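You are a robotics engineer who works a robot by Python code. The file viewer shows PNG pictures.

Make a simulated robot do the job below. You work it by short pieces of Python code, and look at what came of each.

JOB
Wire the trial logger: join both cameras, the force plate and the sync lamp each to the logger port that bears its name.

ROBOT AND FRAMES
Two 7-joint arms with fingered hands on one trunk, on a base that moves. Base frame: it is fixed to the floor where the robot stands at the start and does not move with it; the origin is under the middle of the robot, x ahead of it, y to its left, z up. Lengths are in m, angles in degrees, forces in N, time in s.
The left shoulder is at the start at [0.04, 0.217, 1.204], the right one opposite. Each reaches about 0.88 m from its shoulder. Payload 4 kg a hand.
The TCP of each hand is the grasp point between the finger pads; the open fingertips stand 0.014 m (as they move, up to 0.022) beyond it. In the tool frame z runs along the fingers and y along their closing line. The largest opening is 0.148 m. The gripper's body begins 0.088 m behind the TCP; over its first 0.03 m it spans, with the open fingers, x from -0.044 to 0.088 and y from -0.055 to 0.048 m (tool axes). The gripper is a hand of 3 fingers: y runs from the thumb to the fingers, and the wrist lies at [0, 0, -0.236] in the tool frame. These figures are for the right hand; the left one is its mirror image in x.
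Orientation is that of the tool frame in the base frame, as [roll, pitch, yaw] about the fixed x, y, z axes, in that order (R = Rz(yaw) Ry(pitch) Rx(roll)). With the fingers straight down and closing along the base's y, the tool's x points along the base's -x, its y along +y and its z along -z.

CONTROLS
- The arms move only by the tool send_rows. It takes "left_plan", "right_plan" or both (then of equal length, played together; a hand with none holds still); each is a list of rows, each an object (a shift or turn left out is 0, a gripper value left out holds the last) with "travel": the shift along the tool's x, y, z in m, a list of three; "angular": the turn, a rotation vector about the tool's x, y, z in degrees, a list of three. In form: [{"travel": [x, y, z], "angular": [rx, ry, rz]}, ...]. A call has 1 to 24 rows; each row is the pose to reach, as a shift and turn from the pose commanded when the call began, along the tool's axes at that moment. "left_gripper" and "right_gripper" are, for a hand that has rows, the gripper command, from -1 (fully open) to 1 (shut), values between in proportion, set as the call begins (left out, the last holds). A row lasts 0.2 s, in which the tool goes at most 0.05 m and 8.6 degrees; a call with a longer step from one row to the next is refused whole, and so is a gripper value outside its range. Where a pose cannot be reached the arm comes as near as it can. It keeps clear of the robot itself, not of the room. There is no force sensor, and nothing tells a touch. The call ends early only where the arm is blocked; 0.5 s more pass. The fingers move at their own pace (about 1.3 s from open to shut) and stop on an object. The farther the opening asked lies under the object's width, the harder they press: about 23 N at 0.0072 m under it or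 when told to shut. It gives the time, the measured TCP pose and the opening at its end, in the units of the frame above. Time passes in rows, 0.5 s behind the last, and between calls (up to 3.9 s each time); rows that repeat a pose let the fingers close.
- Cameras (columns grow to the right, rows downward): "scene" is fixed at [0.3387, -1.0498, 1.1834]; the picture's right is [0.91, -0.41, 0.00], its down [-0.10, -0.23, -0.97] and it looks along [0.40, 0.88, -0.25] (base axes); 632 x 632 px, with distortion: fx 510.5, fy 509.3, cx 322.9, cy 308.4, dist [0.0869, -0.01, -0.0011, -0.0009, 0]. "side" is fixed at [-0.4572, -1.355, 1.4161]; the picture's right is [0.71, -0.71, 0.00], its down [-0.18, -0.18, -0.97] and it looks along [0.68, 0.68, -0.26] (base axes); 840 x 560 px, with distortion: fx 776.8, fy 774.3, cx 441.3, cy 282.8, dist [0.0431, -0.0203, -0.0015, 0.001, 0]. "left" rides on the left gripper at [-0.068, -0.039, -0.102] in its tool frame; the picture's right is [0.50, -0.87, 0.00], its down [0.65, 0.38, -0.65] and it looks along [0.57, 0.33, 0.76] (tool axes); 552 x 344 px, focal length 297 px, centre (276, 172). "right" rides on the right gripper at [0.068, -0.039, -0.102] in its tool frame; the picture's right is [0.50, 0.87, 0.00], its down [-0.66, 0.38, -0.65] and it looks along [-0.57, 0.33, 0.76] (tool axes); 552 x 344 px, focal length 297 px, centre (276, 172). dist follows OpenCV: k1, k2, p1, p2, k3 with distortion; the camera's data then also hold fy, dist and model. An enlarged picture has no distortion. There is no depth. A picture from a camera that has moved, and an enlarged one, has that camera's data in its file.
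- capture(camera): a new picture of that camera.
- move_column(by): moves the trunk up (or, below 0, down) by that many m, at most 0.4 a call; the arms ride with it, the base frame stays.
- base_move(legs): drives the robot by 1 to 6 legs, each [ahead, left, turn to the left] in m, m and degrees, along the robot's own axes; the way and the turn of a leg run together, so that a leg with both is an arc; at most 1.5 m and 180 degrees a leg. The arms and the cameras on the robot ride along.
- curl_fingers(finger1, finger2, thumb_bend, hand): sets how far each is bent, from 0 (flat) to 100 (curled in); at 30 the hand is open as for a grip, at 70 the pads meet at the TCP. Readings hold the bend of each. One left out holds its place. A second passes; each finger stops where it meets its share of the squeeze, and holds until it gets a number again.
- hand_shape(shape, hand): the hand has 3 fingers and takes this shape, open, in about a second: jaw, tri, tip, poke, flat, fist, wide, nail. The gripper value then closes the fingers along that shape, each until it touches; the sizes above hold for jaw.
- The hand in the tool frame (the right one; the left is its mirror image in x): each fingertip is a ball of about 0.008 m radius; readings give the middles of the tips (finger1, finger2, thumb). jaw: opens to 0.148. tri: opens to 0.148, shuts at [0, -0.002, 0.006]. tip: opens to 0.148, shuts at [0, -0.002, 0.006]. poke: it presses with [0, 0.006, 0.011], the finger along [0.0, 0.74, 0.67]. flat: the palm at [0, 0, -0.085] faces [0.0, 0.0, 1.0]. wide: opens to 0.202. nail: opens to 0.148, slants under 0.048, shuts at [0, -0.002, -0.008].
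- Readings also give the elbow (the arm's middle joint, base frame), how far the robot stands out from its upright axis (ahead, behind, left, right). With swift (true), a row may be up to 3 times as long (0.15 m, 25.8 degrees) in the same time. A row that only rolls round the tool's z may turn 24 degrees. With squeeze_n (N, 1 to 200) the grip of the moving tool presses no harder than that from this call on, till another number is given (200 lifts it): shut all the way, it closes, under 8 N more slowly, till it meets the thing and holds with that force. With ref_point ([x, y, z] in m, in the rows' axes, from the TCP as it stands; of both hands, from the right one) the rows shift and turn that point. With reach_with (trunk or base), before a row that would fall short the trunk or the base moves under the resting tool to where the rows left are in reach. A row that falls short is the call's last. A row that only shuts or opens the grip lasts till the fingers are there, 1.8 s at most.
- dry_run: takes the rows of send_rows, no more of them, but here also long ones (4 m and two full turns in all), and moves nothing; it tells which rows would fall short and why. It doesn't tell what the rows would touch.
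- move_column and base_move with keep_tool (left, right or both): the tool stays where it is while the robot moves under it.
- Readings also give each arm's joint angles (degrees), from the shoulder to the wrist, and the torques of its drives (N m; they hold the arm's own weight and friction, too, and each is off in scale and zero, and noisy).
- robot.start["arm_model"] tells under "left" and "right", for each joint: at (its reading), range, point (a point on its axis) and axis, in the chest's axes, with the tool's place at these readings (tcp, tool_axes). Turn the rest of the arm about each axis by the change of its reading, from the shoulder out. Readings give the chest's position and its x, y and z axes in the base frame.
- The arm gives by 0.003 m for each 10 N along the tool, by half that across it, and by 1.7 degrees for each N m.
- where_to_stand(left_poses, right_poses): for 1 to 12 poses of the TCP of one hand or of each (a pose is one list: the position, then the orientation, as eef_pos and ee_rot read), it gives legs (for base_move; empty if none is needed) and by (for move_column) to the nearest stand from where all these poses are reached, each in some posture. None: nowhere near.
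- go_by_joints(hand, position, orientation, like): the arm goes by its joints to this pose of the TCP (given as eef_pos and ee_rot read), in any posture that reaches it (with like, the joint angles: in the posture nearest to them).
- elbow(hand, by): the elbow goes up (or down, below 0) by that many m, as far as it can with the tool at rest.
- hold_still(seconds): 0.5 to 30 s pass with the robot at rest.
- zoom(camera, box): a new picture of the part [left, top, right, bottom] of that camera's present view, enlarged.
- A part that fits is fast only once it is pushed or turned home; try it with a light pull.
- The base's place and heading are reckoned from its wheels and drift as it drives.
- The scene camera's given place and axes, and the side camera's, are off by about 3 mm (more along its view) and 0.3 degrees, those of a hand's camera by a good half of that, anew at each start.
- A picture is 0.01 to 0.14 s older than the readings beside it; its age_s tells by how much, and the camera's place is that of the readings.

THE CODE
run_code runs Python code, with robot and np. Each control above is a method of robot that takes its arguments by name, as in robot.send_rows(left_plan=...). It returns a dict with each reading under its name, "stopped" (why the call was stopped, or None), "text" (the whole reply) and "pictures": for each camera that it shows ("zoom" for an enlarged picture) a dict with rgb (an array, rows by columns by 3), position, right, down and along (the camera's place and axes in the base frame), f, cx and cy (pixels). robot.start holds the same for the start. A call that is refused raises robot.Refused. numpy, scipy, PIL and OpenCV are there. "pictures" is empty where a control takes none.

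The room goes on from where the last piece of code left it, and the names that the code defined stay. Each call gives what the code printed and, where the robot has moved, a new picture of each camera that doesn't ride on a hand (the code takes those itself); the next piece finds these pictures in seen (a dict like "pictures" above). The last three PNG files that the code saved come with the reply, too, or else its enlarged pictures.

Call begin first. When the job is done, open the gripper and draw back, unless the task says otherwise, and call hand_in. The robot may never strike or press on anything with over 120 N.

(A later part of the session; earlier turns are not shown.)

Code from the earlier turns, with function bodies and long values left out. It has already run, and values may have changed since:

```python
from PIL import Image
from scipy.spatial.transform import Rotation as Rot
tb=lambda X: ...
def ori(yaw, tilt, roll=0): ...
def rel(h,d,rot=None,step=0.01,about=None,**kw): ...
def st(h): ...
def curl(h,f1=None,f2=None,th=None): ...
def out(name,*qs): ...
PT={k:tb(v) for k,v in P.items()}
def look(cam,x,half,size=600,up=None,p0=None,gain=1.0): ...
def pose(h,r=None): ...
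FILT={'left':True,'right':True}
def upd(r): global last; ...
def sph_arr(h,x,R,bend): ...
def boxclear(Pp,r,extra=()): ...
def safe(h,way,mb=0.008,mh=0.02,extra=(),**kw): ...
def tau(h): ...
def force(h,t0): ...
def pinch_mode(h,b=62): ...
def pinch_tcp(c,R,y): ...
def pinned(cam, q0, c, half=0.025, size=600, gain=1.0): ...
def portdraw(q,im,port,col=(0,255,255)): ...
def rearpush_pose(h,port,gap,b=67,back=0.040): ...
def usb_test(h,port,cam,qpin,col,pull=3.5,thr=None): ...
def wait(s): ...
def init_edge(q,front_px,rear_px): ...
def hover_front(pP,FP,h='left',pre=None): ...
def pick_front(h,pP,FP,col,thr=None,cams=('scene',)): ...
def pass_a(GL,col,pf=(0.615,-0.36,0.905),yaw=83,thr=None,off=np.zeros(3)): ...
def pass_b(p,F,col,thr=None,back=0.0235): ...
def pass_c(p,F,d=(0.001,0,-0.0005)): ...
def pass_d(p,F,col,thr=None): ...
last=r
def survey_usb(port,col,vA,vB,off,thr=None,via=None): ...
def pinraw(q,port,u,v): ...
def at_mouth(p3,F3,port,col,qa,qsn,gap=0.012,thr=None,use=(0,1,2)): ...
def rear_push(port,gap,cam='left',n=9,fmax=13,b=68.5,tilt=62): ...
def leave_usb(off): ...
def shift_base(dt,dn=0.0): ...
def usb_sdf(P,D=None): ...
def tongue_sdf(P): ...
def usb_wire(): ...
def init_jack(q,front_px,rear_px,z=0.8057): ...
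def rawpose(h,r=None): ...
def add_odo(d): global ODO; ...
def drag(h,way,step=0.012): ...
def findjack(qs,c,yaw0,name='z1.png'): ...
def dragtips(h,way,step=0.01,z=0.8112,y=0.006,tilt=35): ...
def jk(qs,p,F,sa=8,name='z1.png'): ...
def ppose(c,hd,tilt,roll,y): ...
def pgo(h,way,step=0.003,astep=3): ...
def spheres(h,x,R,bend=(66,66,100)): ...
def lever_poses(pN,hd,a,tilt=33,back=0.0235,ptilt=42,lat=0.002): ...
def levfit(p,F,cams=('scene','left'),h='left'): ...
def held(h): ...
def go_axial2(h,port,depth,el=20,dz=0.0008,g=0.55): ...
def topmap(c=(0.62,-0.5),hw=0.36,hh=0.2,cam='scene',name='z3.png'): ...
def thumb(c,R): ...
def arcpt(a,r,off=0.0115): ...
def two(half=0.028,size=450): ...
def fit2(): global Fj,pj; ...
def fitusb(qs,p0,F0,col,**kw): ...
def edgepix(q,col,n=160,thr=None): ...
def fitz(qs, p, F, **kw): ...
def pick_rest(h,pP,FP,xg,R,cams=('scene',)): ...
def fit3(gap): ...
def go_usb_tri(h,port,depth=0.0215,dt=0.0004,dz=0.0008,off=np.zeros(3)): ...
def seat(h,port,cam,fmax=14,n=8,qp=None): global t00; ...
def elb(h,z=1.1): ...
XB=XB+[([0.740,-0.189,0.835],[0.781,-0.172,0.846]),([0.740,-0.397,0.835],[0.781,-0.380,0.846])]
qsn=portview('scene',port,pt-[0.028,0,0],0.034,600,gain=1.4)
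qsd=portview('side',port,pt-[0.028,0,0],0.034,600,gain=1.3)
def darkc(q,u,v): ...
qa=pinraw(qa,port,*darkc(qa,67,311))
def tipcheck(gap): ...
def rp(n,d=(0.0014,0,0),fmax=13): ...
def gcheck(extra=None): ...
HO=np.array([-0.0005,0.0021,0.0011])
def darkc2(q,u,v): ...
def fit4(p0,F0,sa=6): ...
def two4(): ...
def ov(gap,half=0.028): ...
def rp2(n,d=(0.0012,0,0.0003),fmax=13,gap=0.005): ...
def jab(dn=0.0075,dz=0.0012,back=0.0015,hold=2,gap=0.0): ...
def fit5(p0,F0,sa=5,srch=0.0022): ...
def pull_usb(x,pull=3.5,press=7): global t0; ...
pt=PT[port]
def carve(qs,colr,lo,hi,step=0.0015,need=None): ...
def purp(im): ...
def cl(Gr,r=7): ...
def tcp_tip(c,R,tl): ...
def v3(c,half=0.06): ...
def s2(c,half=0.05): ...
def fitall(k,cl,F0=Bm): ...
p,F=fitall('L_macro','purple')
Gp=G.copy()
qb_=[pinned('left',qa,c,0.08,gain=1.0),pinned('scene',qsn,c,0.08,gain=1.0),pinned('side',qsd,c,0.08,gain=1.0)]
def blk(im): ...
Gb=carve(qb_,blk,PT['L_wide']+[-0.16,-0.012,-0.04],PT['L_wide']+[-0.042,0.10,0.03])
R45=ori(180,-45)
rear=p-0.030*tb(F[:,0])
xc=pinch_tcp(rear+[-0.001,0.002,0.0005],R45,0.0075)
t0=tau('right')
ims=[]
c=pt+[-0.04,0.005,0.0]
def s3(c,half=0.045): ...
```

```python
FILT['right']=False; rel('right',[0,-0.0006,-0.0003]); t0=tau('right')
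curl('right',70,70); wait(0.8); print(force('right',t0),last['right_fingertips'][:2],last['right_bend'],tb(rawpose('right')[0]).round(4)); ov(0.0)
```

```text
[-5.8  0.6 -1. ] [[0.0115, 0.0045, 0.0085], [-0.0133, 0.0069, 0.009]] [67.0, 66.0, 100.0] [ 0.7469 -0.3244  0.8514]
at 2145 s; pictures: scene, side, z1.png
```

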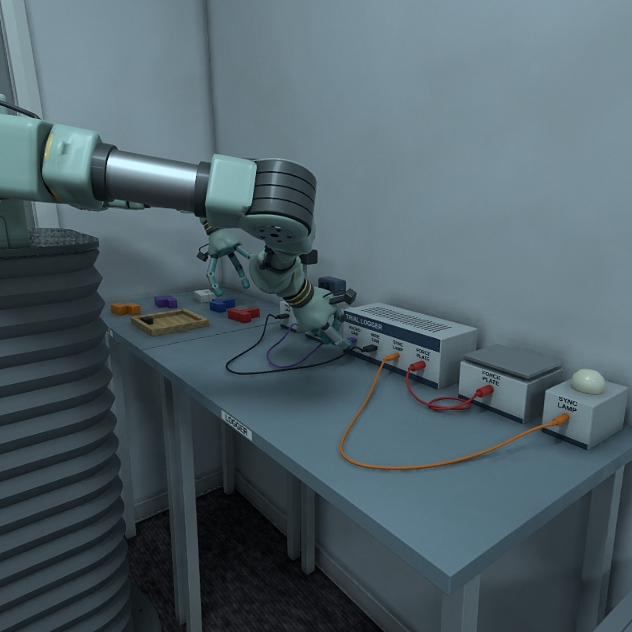

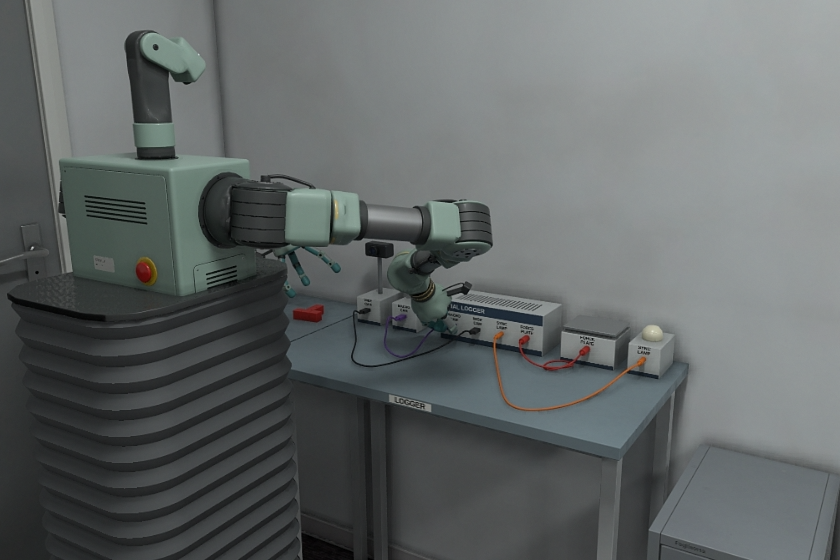

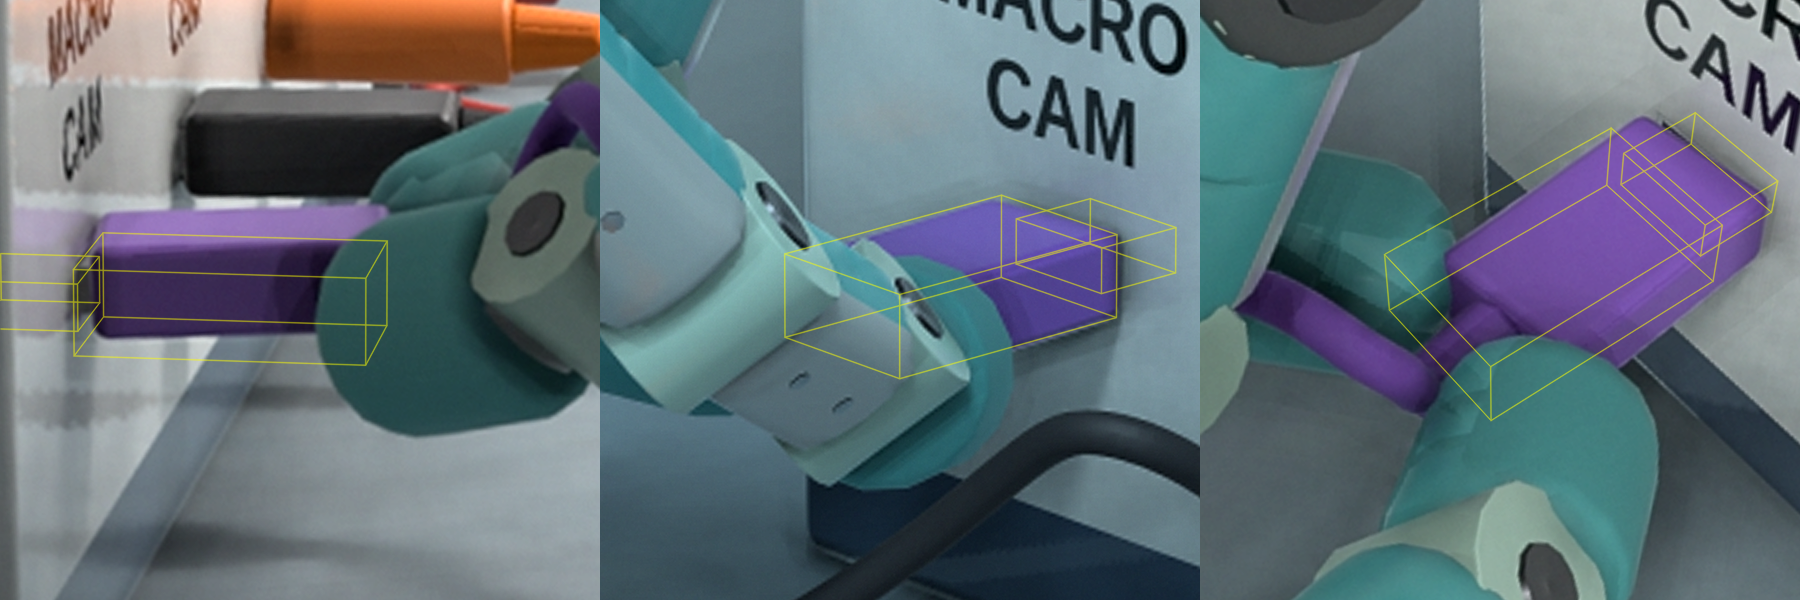

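```python
def rp3(n,d,fmax=13):
    ims=[]
    for i in range(n):
        rel('right',list(d)); F=force('right',t0); print(i,F,tb(rawpose('right')[0]).round(4),tb(pose('right')[0]).round(4),last['right_fingertips'][:2])
        ims.append(np.vstack([look('left',pt-[0.016,0,0],0.022,450,gain=1.4)['rgb'],look('right',pt-[0.02,0,0]+HO,0.028,450,gain=1.4)['rgb']]))
        if F[0]<-fmax: break
    out('z1.png',*ims[-4:])
rp3(4,(0.0008,0.0008,-0.0002),12)
```

```text
0 [-7.6  0.1  0.2] [ 0.747  -0.3243  0.8514] [ 0.7505 -0.3243  0.8521] [[0.0115, 0.0045, 0.0085], [-0.0133, 0.0069, 0.009]]
1 [-9.7 -0.4  1.7] [ 0.7468 -0.3244  0.8505] [ 0.7513 -0.3235  0.8519] [[0.0114, 0.0059, 0.0073], [-0.0112, 0.0053, 0.0084]]
2 [-9.  -1.2 -0. ] [ 0.7489 -0.3231  0.8503] [ 0.7521 -0.3227  0.8517] [[0.0114, 0.0059, 0.0073], [-0.0112, 0.0053, 0.0084]]
3 [-10.7  -1.8   1.4] [ 0.749  -0.3229  0.8502] [ 0.7529 -0.3219  0.8515] [[0.0114, 0.0059, 0.0073], [-0.0112, 0.0053, 0.0084]]
at 2146 s; pictures: scene, side, z1.png
```

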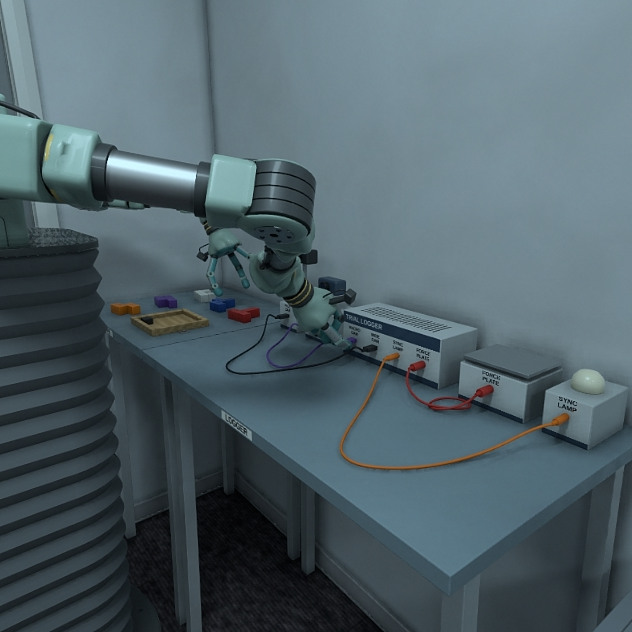

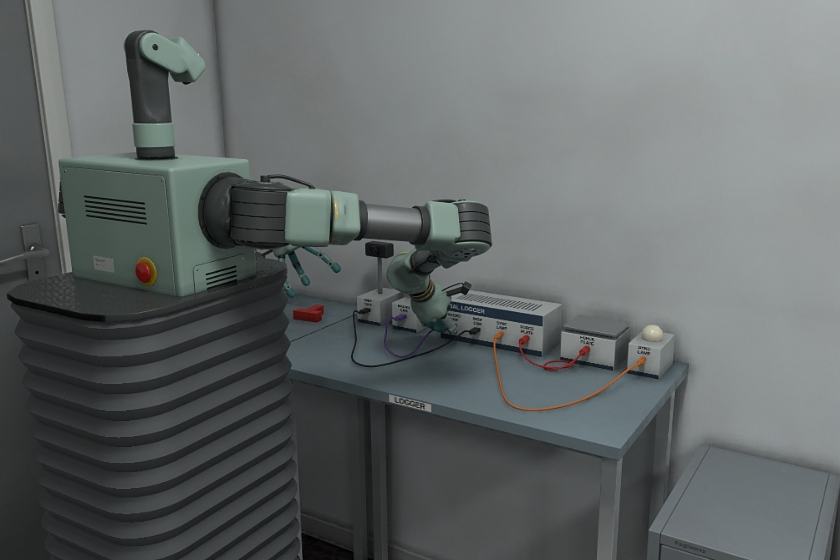

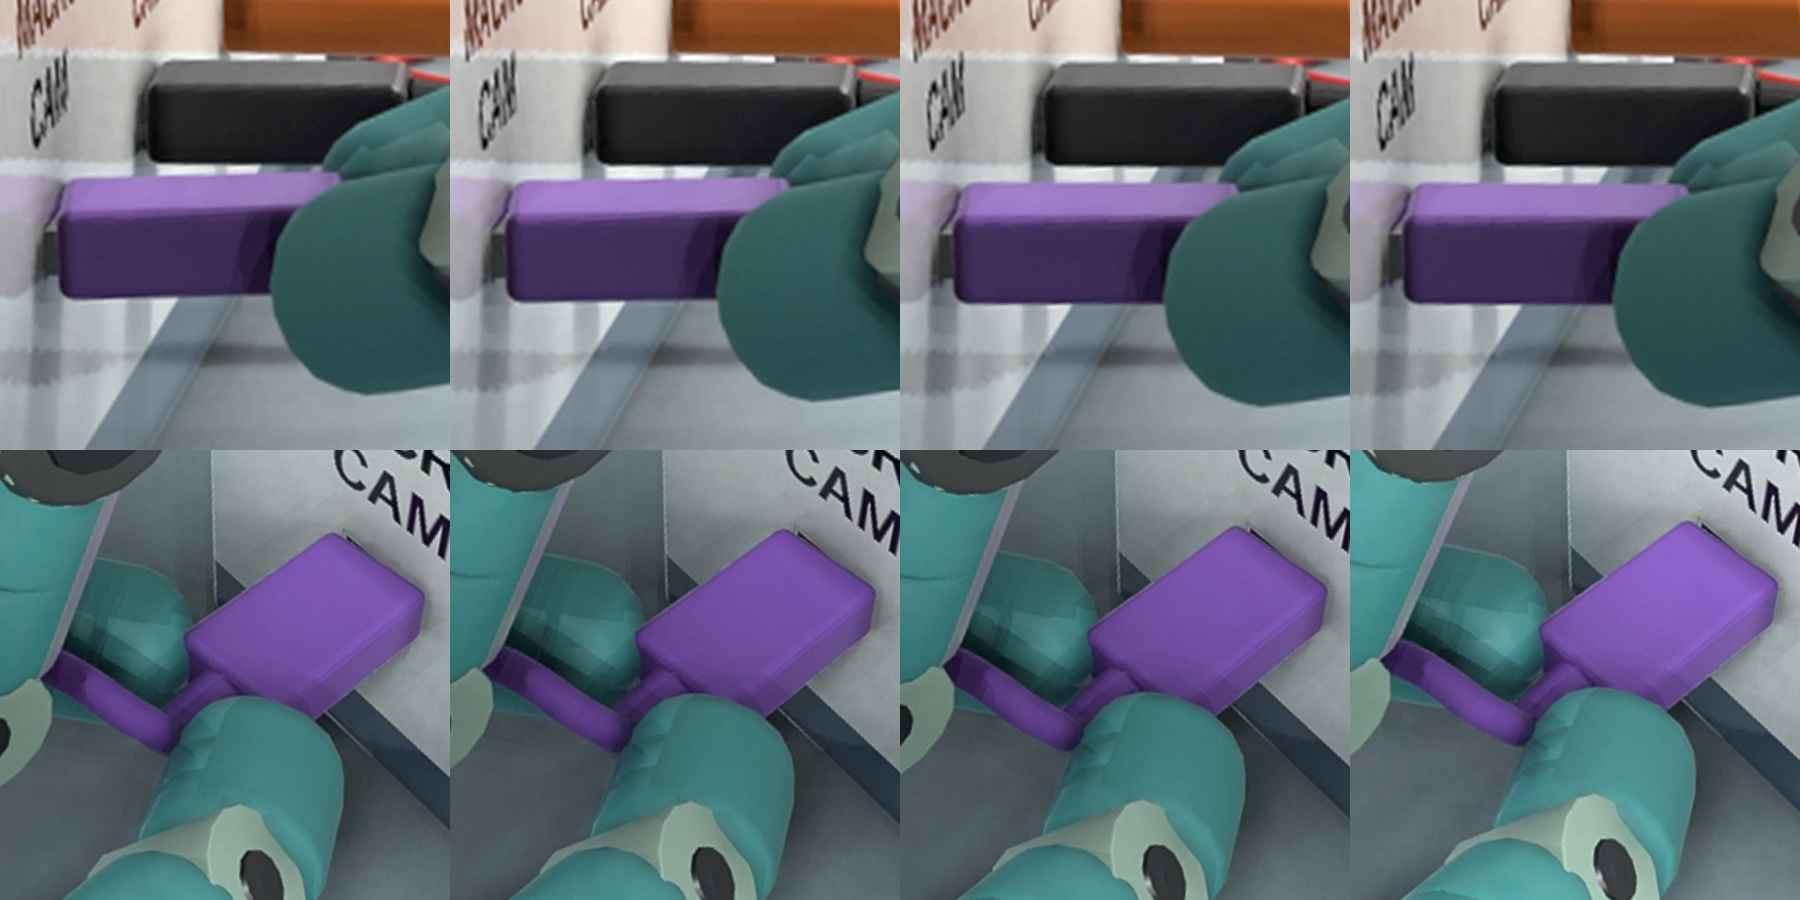

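```python
def turn3(n,deg,d=(0,0,0),fmax=15):
    ims=[]
    for i in range(n):
        rel('right',list(d),rot=[0,0,deg],about=pt+HO); F=force('right',t0); print(i,F,tb(rawpose('right')[0]).round(4),tb(pose('right')[0]).round(4),last['right_fingertips'][:2])
        ims.append(np.vstack([look('left',pt-[0.016,0,0],0.022,450,gain=1.4)['rgb'],look('right',pt-[0.02,0,0]+HO,0.028,450,gain=1.4)['rgb']]))
        if F[0]<-fmax: break
    out('z1.png',*ims[-4:])
turn3(4,-1.3,(0.0003,0,0))
```

```text
0 [-11.3  -2.    0.8] [ 0.7474 -0.3235  0.8503] [ 0.7532 -0.3212  0.8515] [[0.0121, 0.0071, 0.0077], [-0.0115, 0.0069, 0.0085]]
1 [-12.7  -1.6   1.6] [ 0.7491 -0.3219  0.8504] [ 0.7535 -0.3206  0.8515] [[0.0121, 0.0071, 0.0077], [-0.0115, 0.0069, 0.0085]]
2 [-9.7 -0.8 -1. ] [ 0.7484 -0.3202  0.8489] [ 0.7538 -0.32    0.8515] [[0.0121, 0.0071, 0.0077], [-0.0115, 0.0069, 0.0085]]
3 [-10.1  -1.3  -0.8] [ 0.7487 -0.3196  0.8506] [ 0.7542 -0.3194  0.8515] [[0.0121, 0.0071, 0.0077], [-0.0115, 0.0069, 0.0085]]
at 2149 s; pictures: scene, side, z1.png
```

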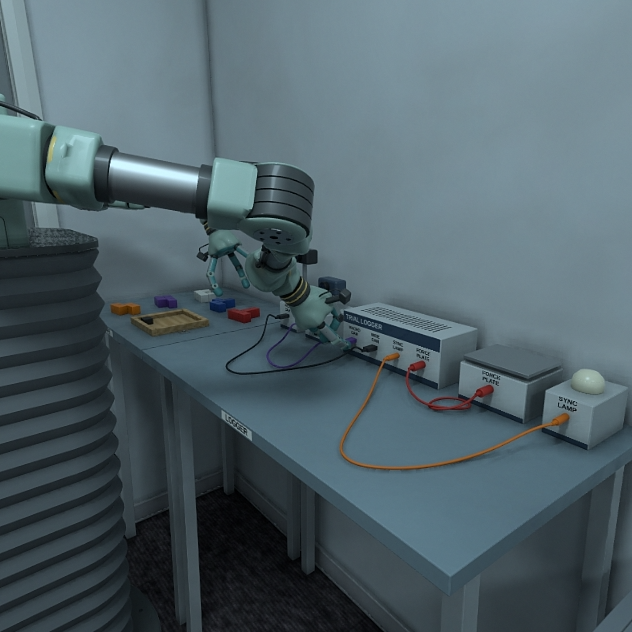

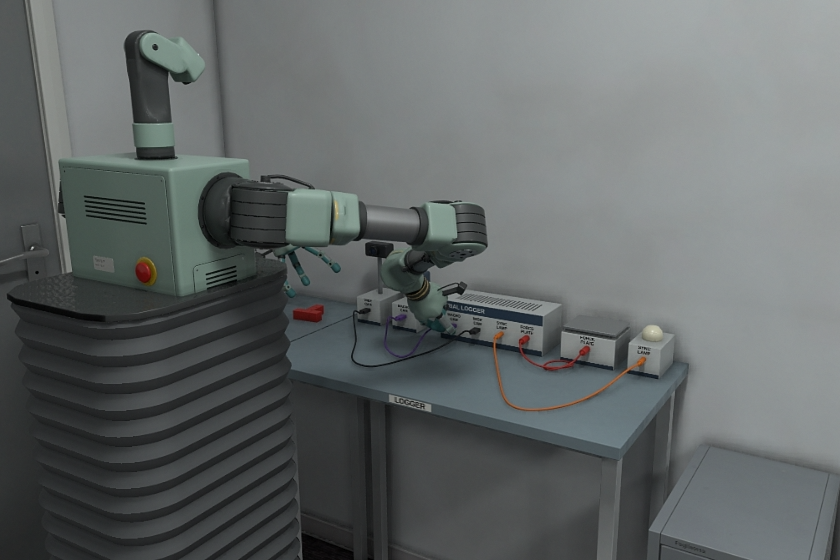

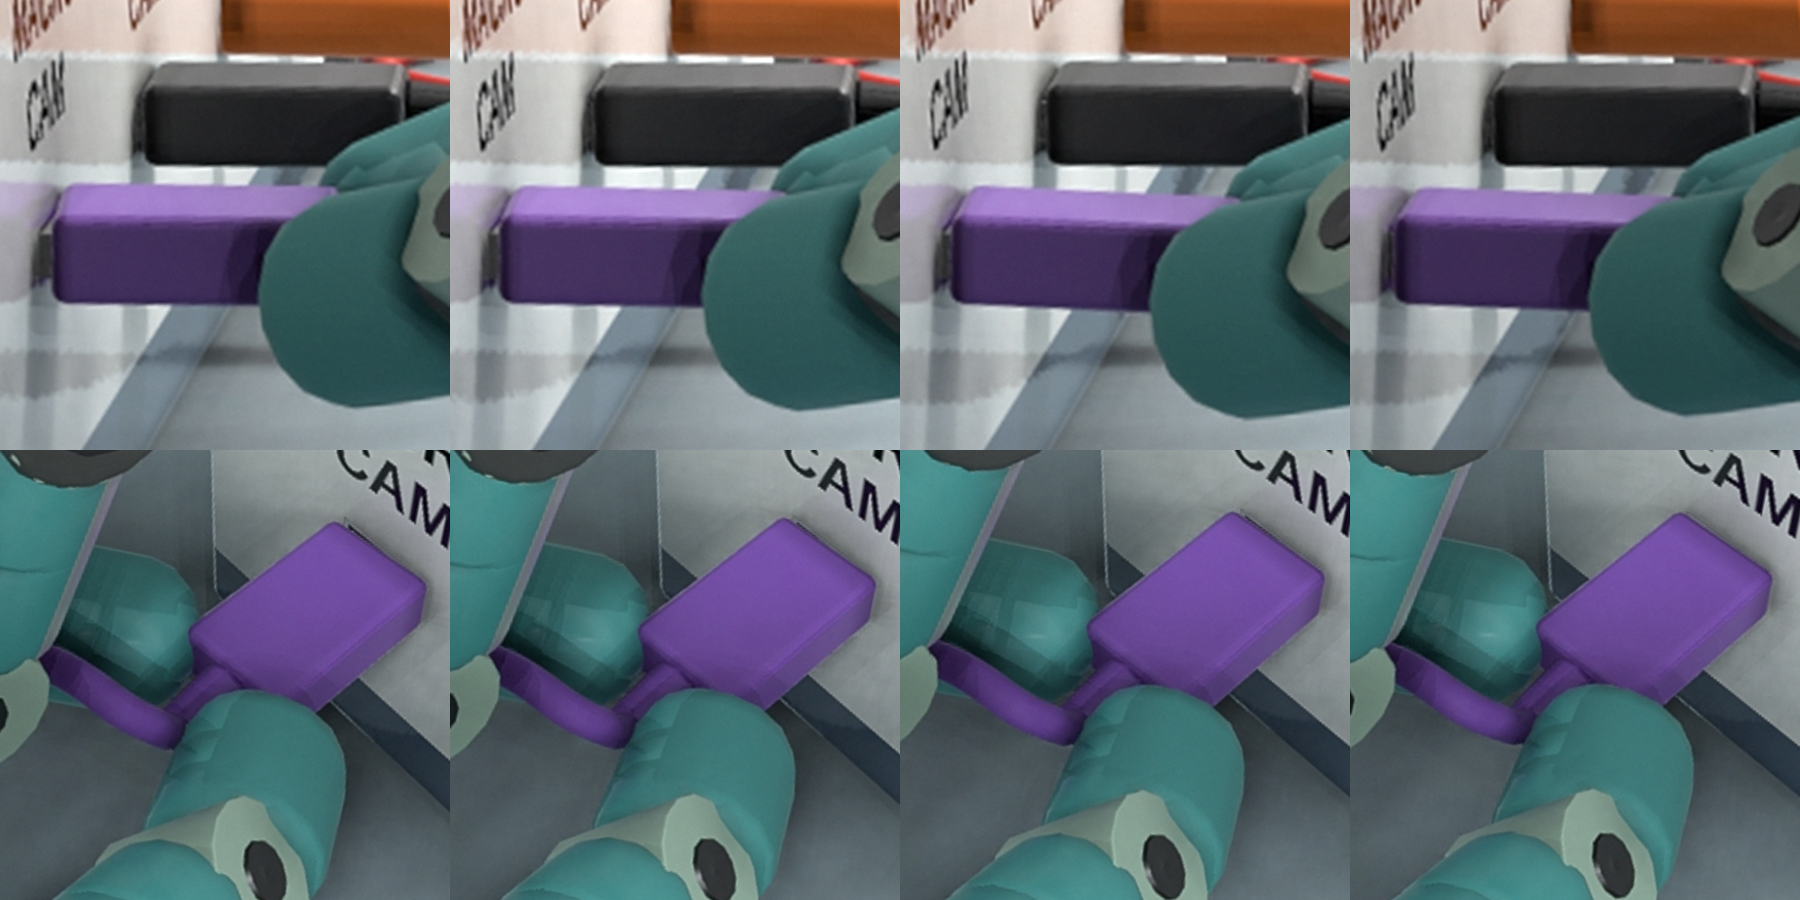

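```python
turn3(2,-1.0,(0.0009,0,0.0003))
```

```text
0 [-9.7 -0.6 -1.4] [ 0.7491 -0.3193  0.8507] [ 0.7551 -0.319   0.8518] [[0.0121, 0.0071, 0.0077], [-0.0115, 0.0069, 0.0085]]
1 [-11.9  -0.3  -1. ] [ 0.751  -0.3184  0.8502] [ 0.7561 -0.3185  0.8521] [[0.0125, 0.0078, 0.008], [-0.0115, 0.0069, 0.0085]]
at 2150 s; pictures: scene, side, z1.png
```

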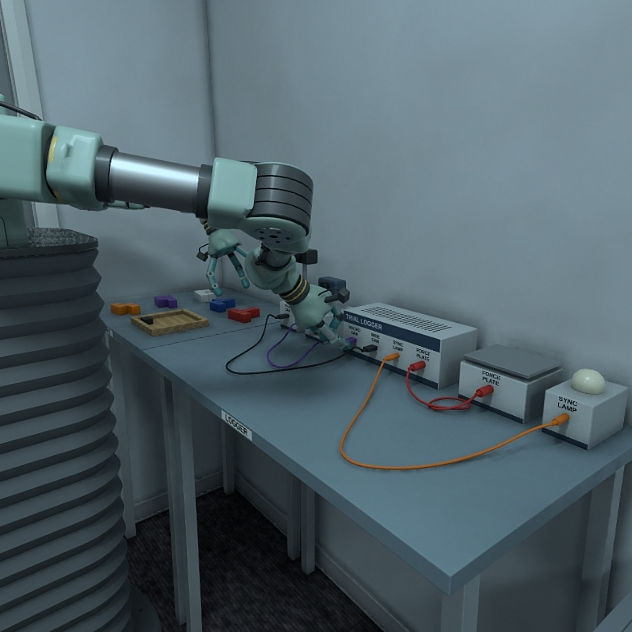

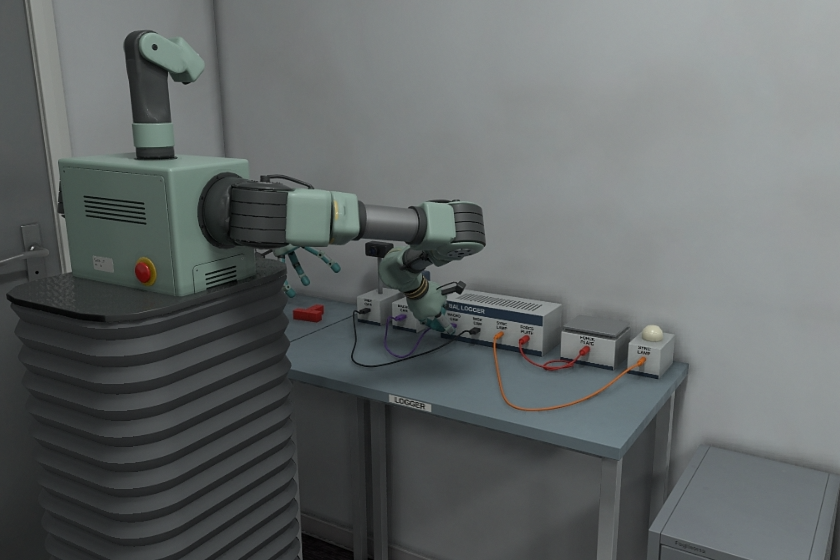

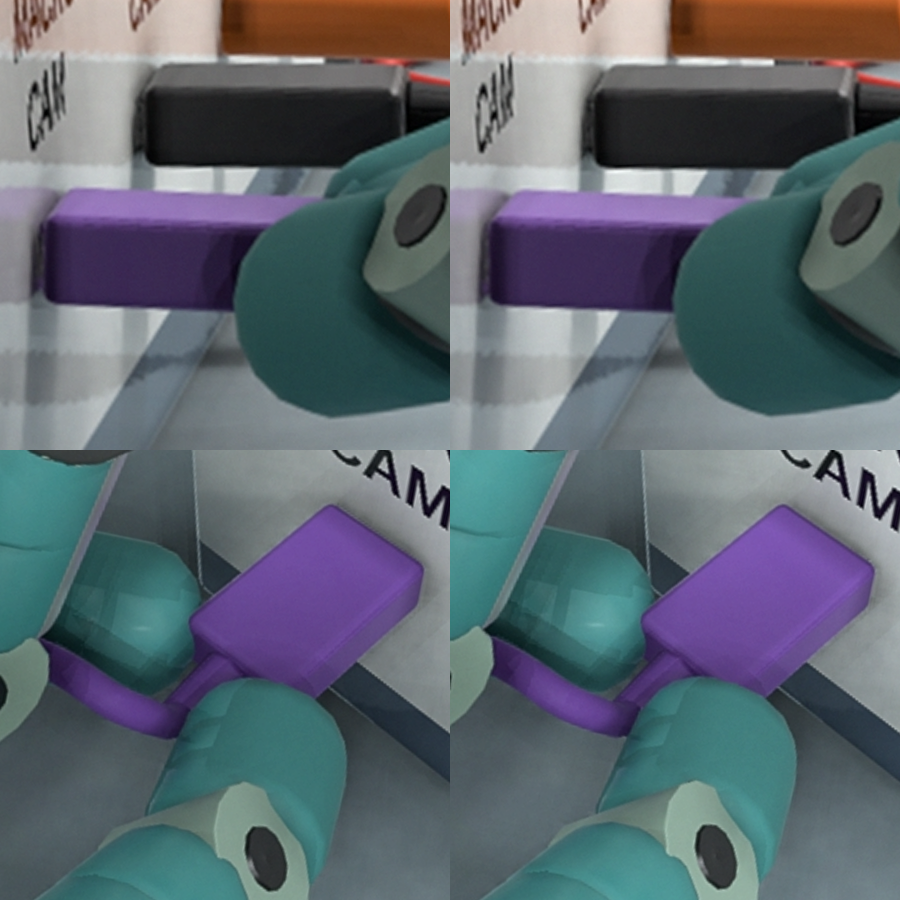

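```python
rel('right',[-0.0035,0,-0.0003]); print(force('right',t0)); curl('right',60,60); wait(0.4)
c=pt+[-0.04,0.005,0.0]; ims=[s3(c)]
for d in ([0,0,0.009],[0,0,0.009],[0,0,0.014]):
    rel('right',d,step=0.004); ims.append(s3(c))
out('z1.png',*ims)
```

```text
[-7.3 -0.3 -1.6]
at 2156 s; pictures: scene, side, z1.png
```

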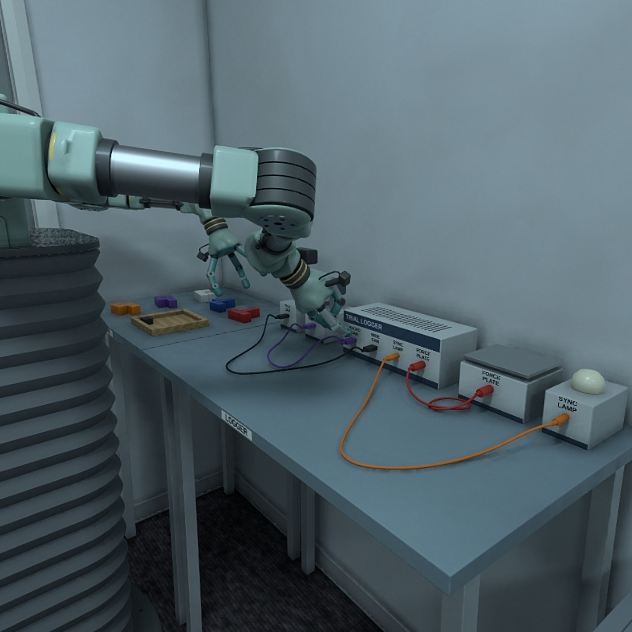

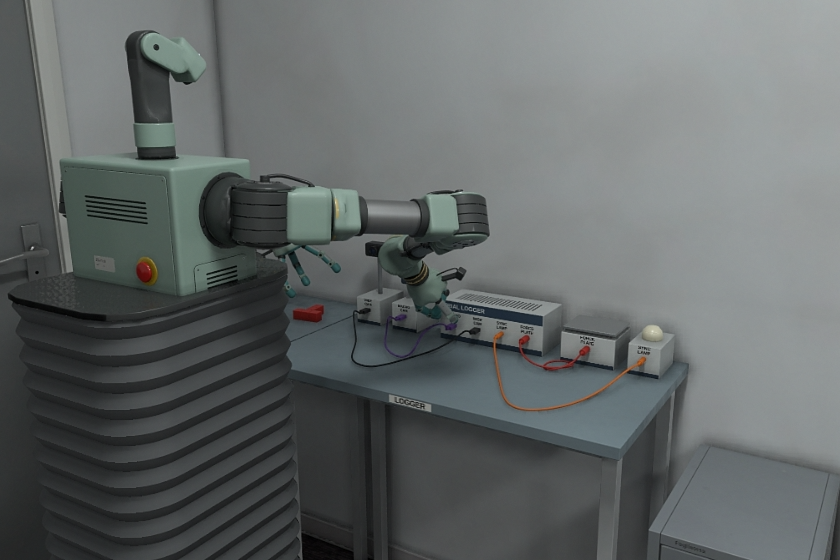

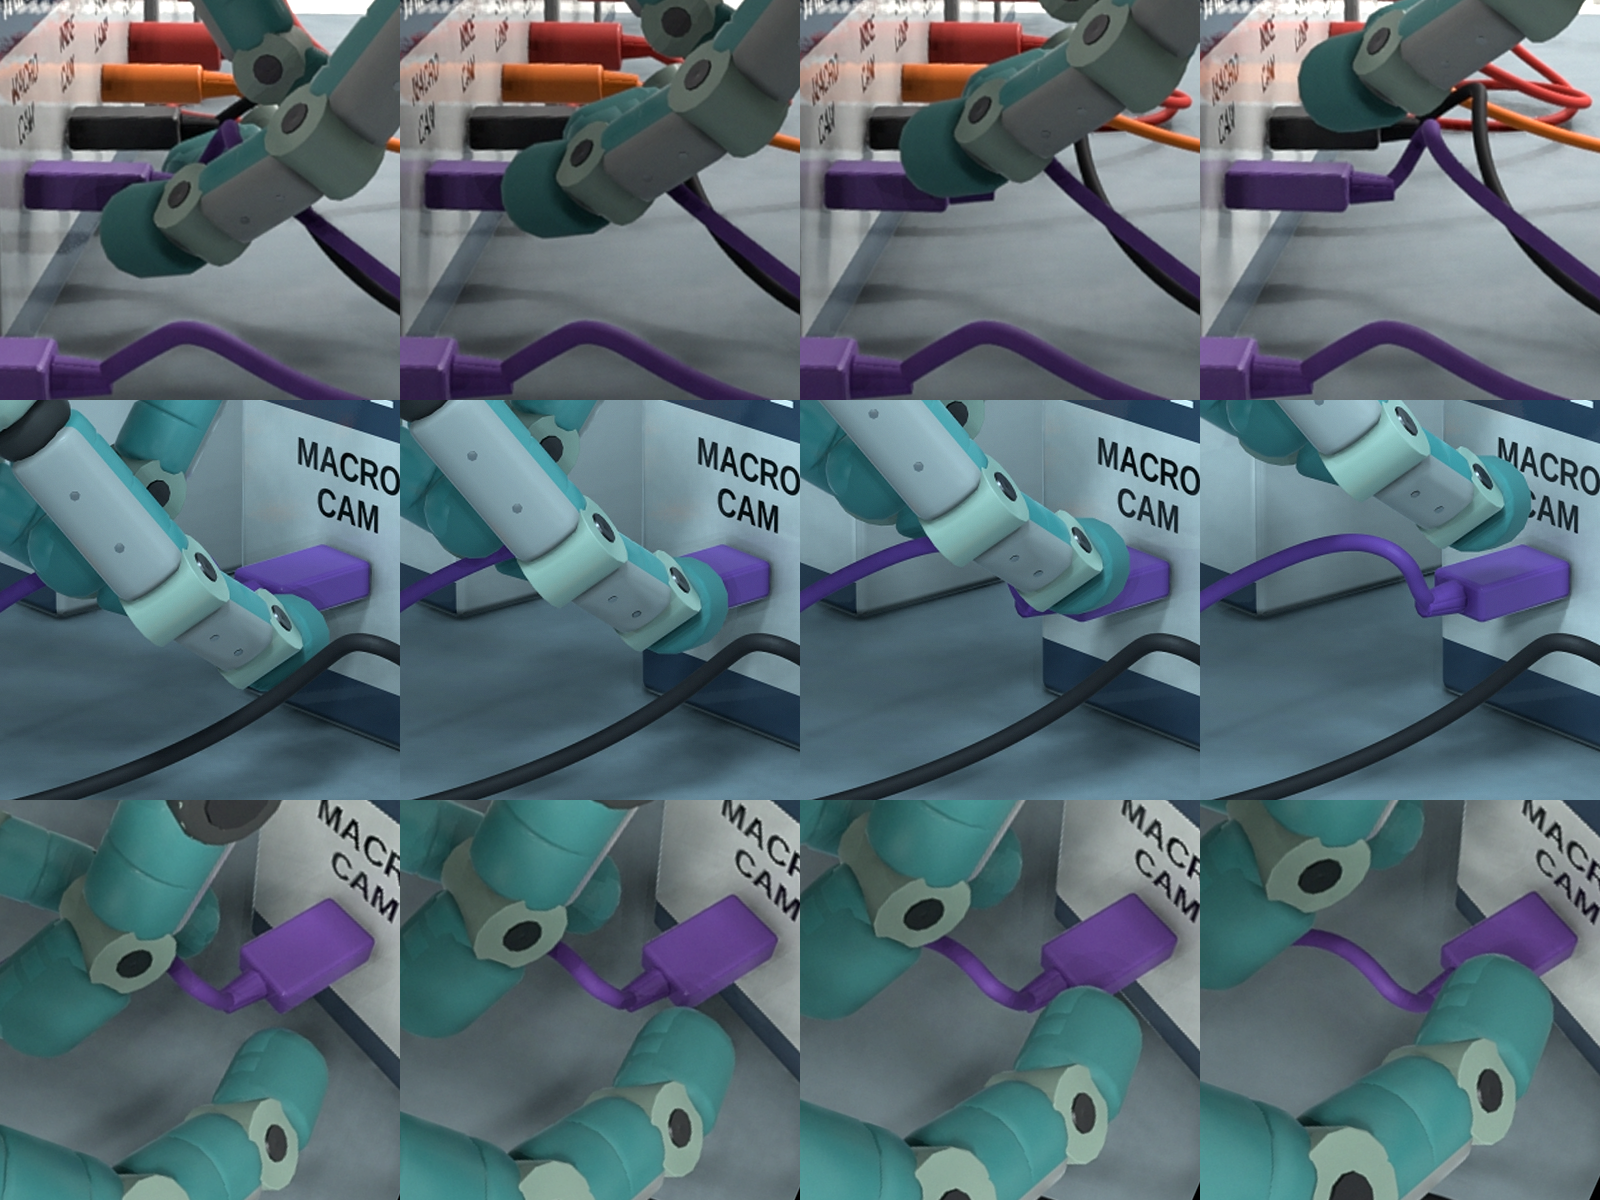

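```python
FILT['right']=True; rel('right',[-0.005,0,0.035],step=0.012)
p,F=fitall('L_macro','purple'); Image.open('z1.png').save('z2.png')
port='L_wide'; pt=PT[port]; col='black'
p,F=fitall('L_wide','black'); rear=p-0.030*tb(F[:,0])
Gb2=Gb[np.linalg.norm((Gb-pt)*1000-[-55,0,-7],axis=1)>9]
for tl in (-52,-45,-38):
    R=ori(180,tl)
    for b in (60.5,66):
        x=pinch_tcp(pt+[-0.031,0,0],R,0.0075)
        Pp,r,nm=sph_arr('right',x,R,(b,b,100))
        db=np.linalg.norm(Pp[:,None]-Gb2[None],axis=2).min(1)-r
        print(tl,b,'black',nm[db.argmin()],round(db.min()*1000,1),'box',round(boxclear(Pp,r,[XB[i] for i in(0,1,2,3)]),4))
```

```text
face [ 0.7804 -0.3252  0.8409] ypr [-0.0, 0.9, 0.8] inl [156, 185, 103] shifts [ 0.4  0.7  0.4 -0.4 -0.1 -0.4]
L_macro face rel [-0.3 -1.   0.7] rear [-30.3  -0.9   0.2]
face [ 0.7811 -0.3887  0.8408] ypr [2.6, -0.3, 1.4] inl [148, 174, 169] shifts [ 0.5  1.   0.4 -0.4  0.1 -0.6]
L_wide face rel [ 0.4 -0.5  0.6] rear [-29.6  -1.9   0.7]
-52 60.5 black th1 -0.8 box 0.015
-52 66 black th1 -0.8 box 0.0193
-45 60.5 black th1 0.8 box 0.0149
-45 66 black f10 0.3 box 0.0191
-38 60.5 black th1 3.3 box 0.0147
-38 66 black f10 0.3 box 0.0191
at 2157 s; pictures: scene, side, z2.png, z1.png
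```

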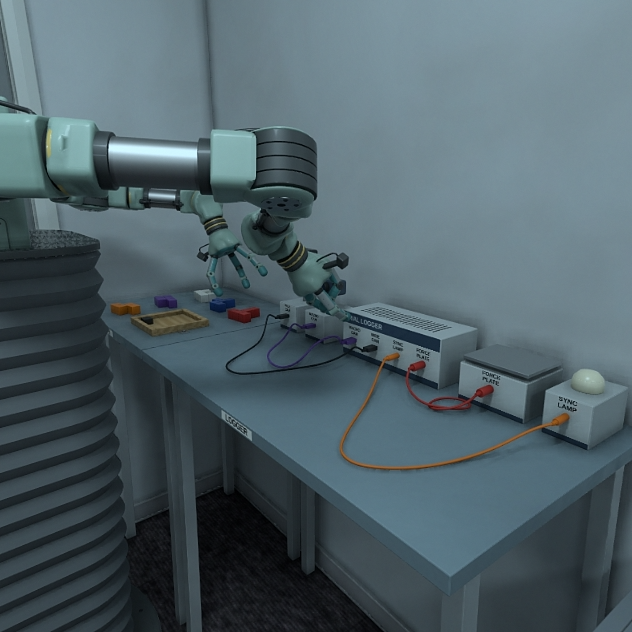

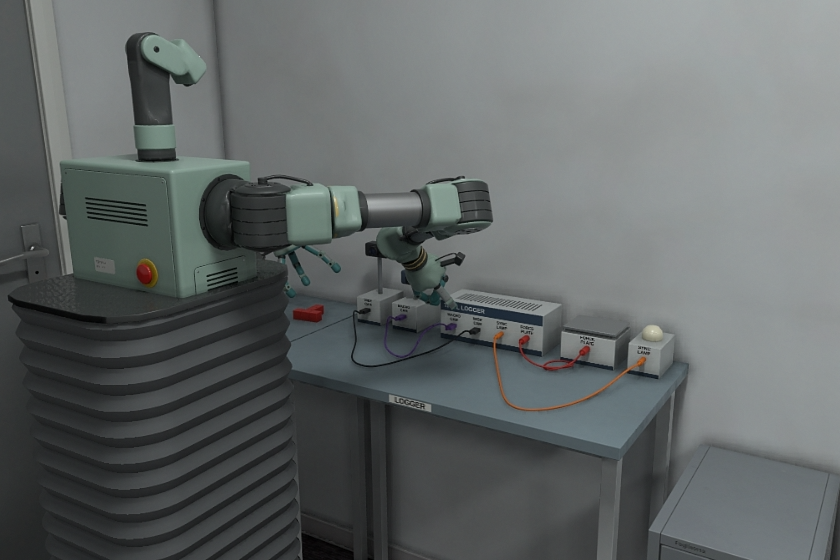

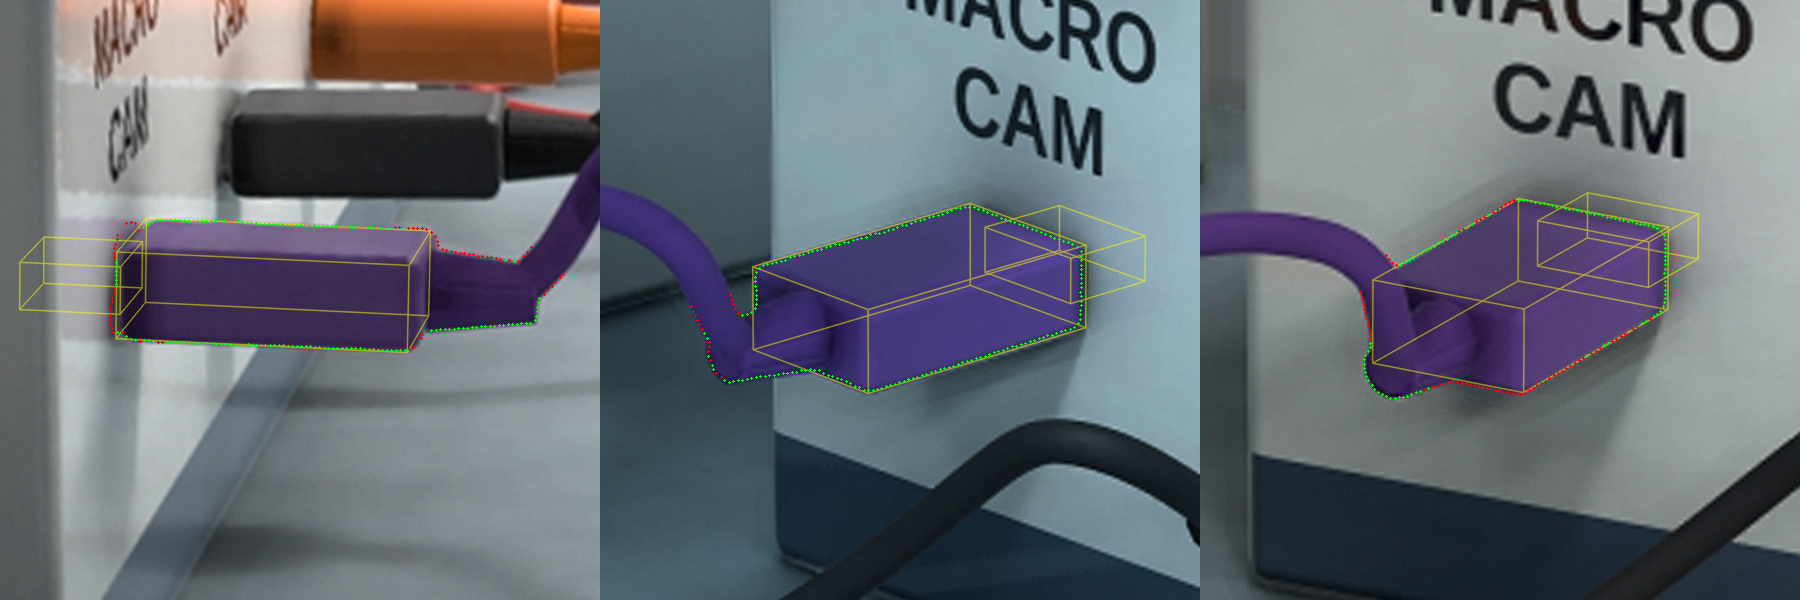

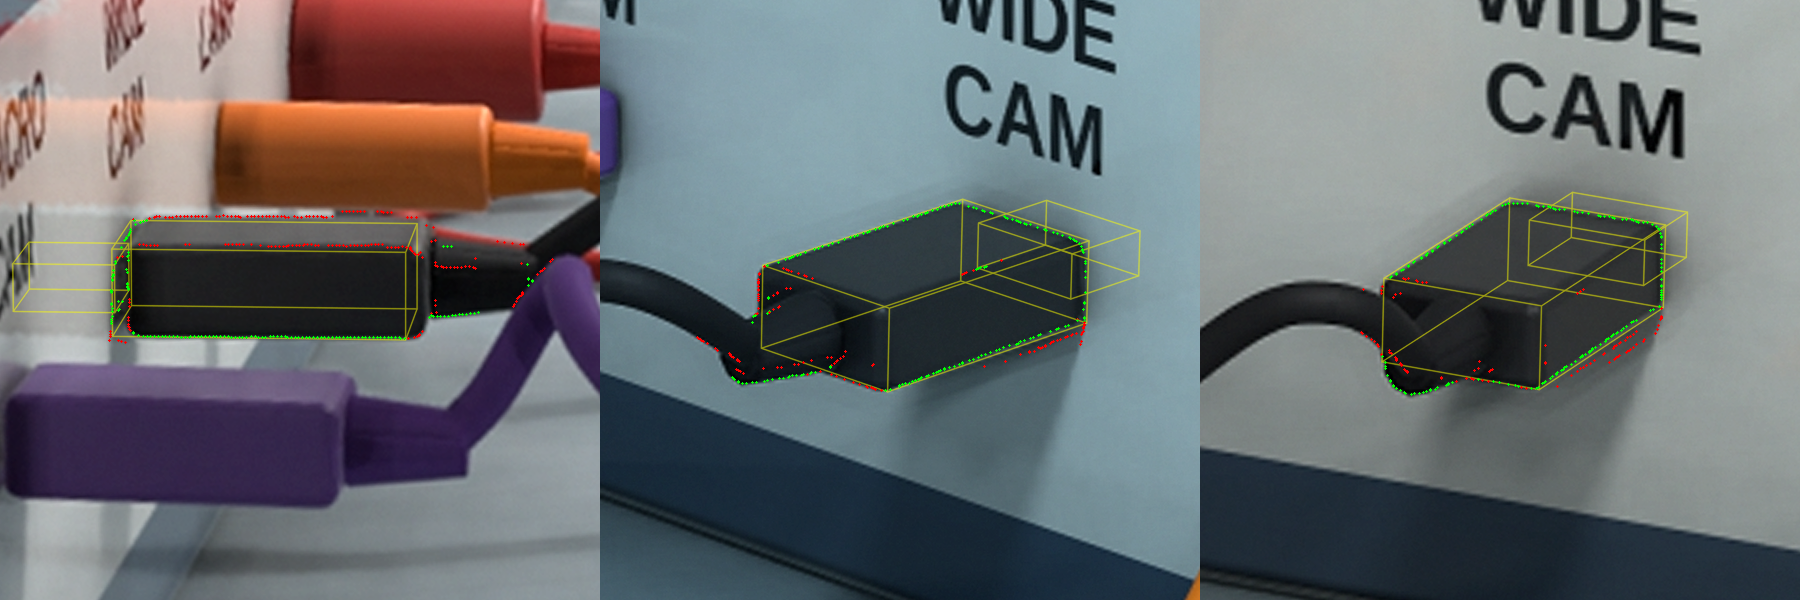

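```python
Rw=Rot.from_rotvec([0,0,np.radians(2.0)]).as_matrix()@R45
rear=pt+[-0.0304,-0.0012,0.0003]
xs=pinch_tcp(rear+[0.006,0.003,0.0005],Rw,0.0075); print(xs)
safe('right',[(xs+[-0.004,0,0.065],Rw),(xs+[0,0,0.028],Rw)],extra=XB)
c=pt+[-0.035,0.0,0.0]; ims=[s3(c)]; t0=tau('right')
for d in ([0,0,-0.01],[0,0,-0.009],[0,0,-0.009]):
    rel('right',d,step=0.004); print(force('right',t0)); ims.append(s3(c))
out('z1.png',*ims); print(tb(pose('right')[0]).round(4),tb(rawpose('right')[0]).round(4))
```

```text
[ 0.7574 -0.3863  0.8505]
[-2.3 -0.2  1. ]
[-4.7 -0.6  3.1]
[-1.7  0.2  1.2]
[ 0.7574 -0.3864  0.8505] [ 0.7571 -0.3858  0.8507]
at 2163 s; pictures: scene, side, z1.png
```

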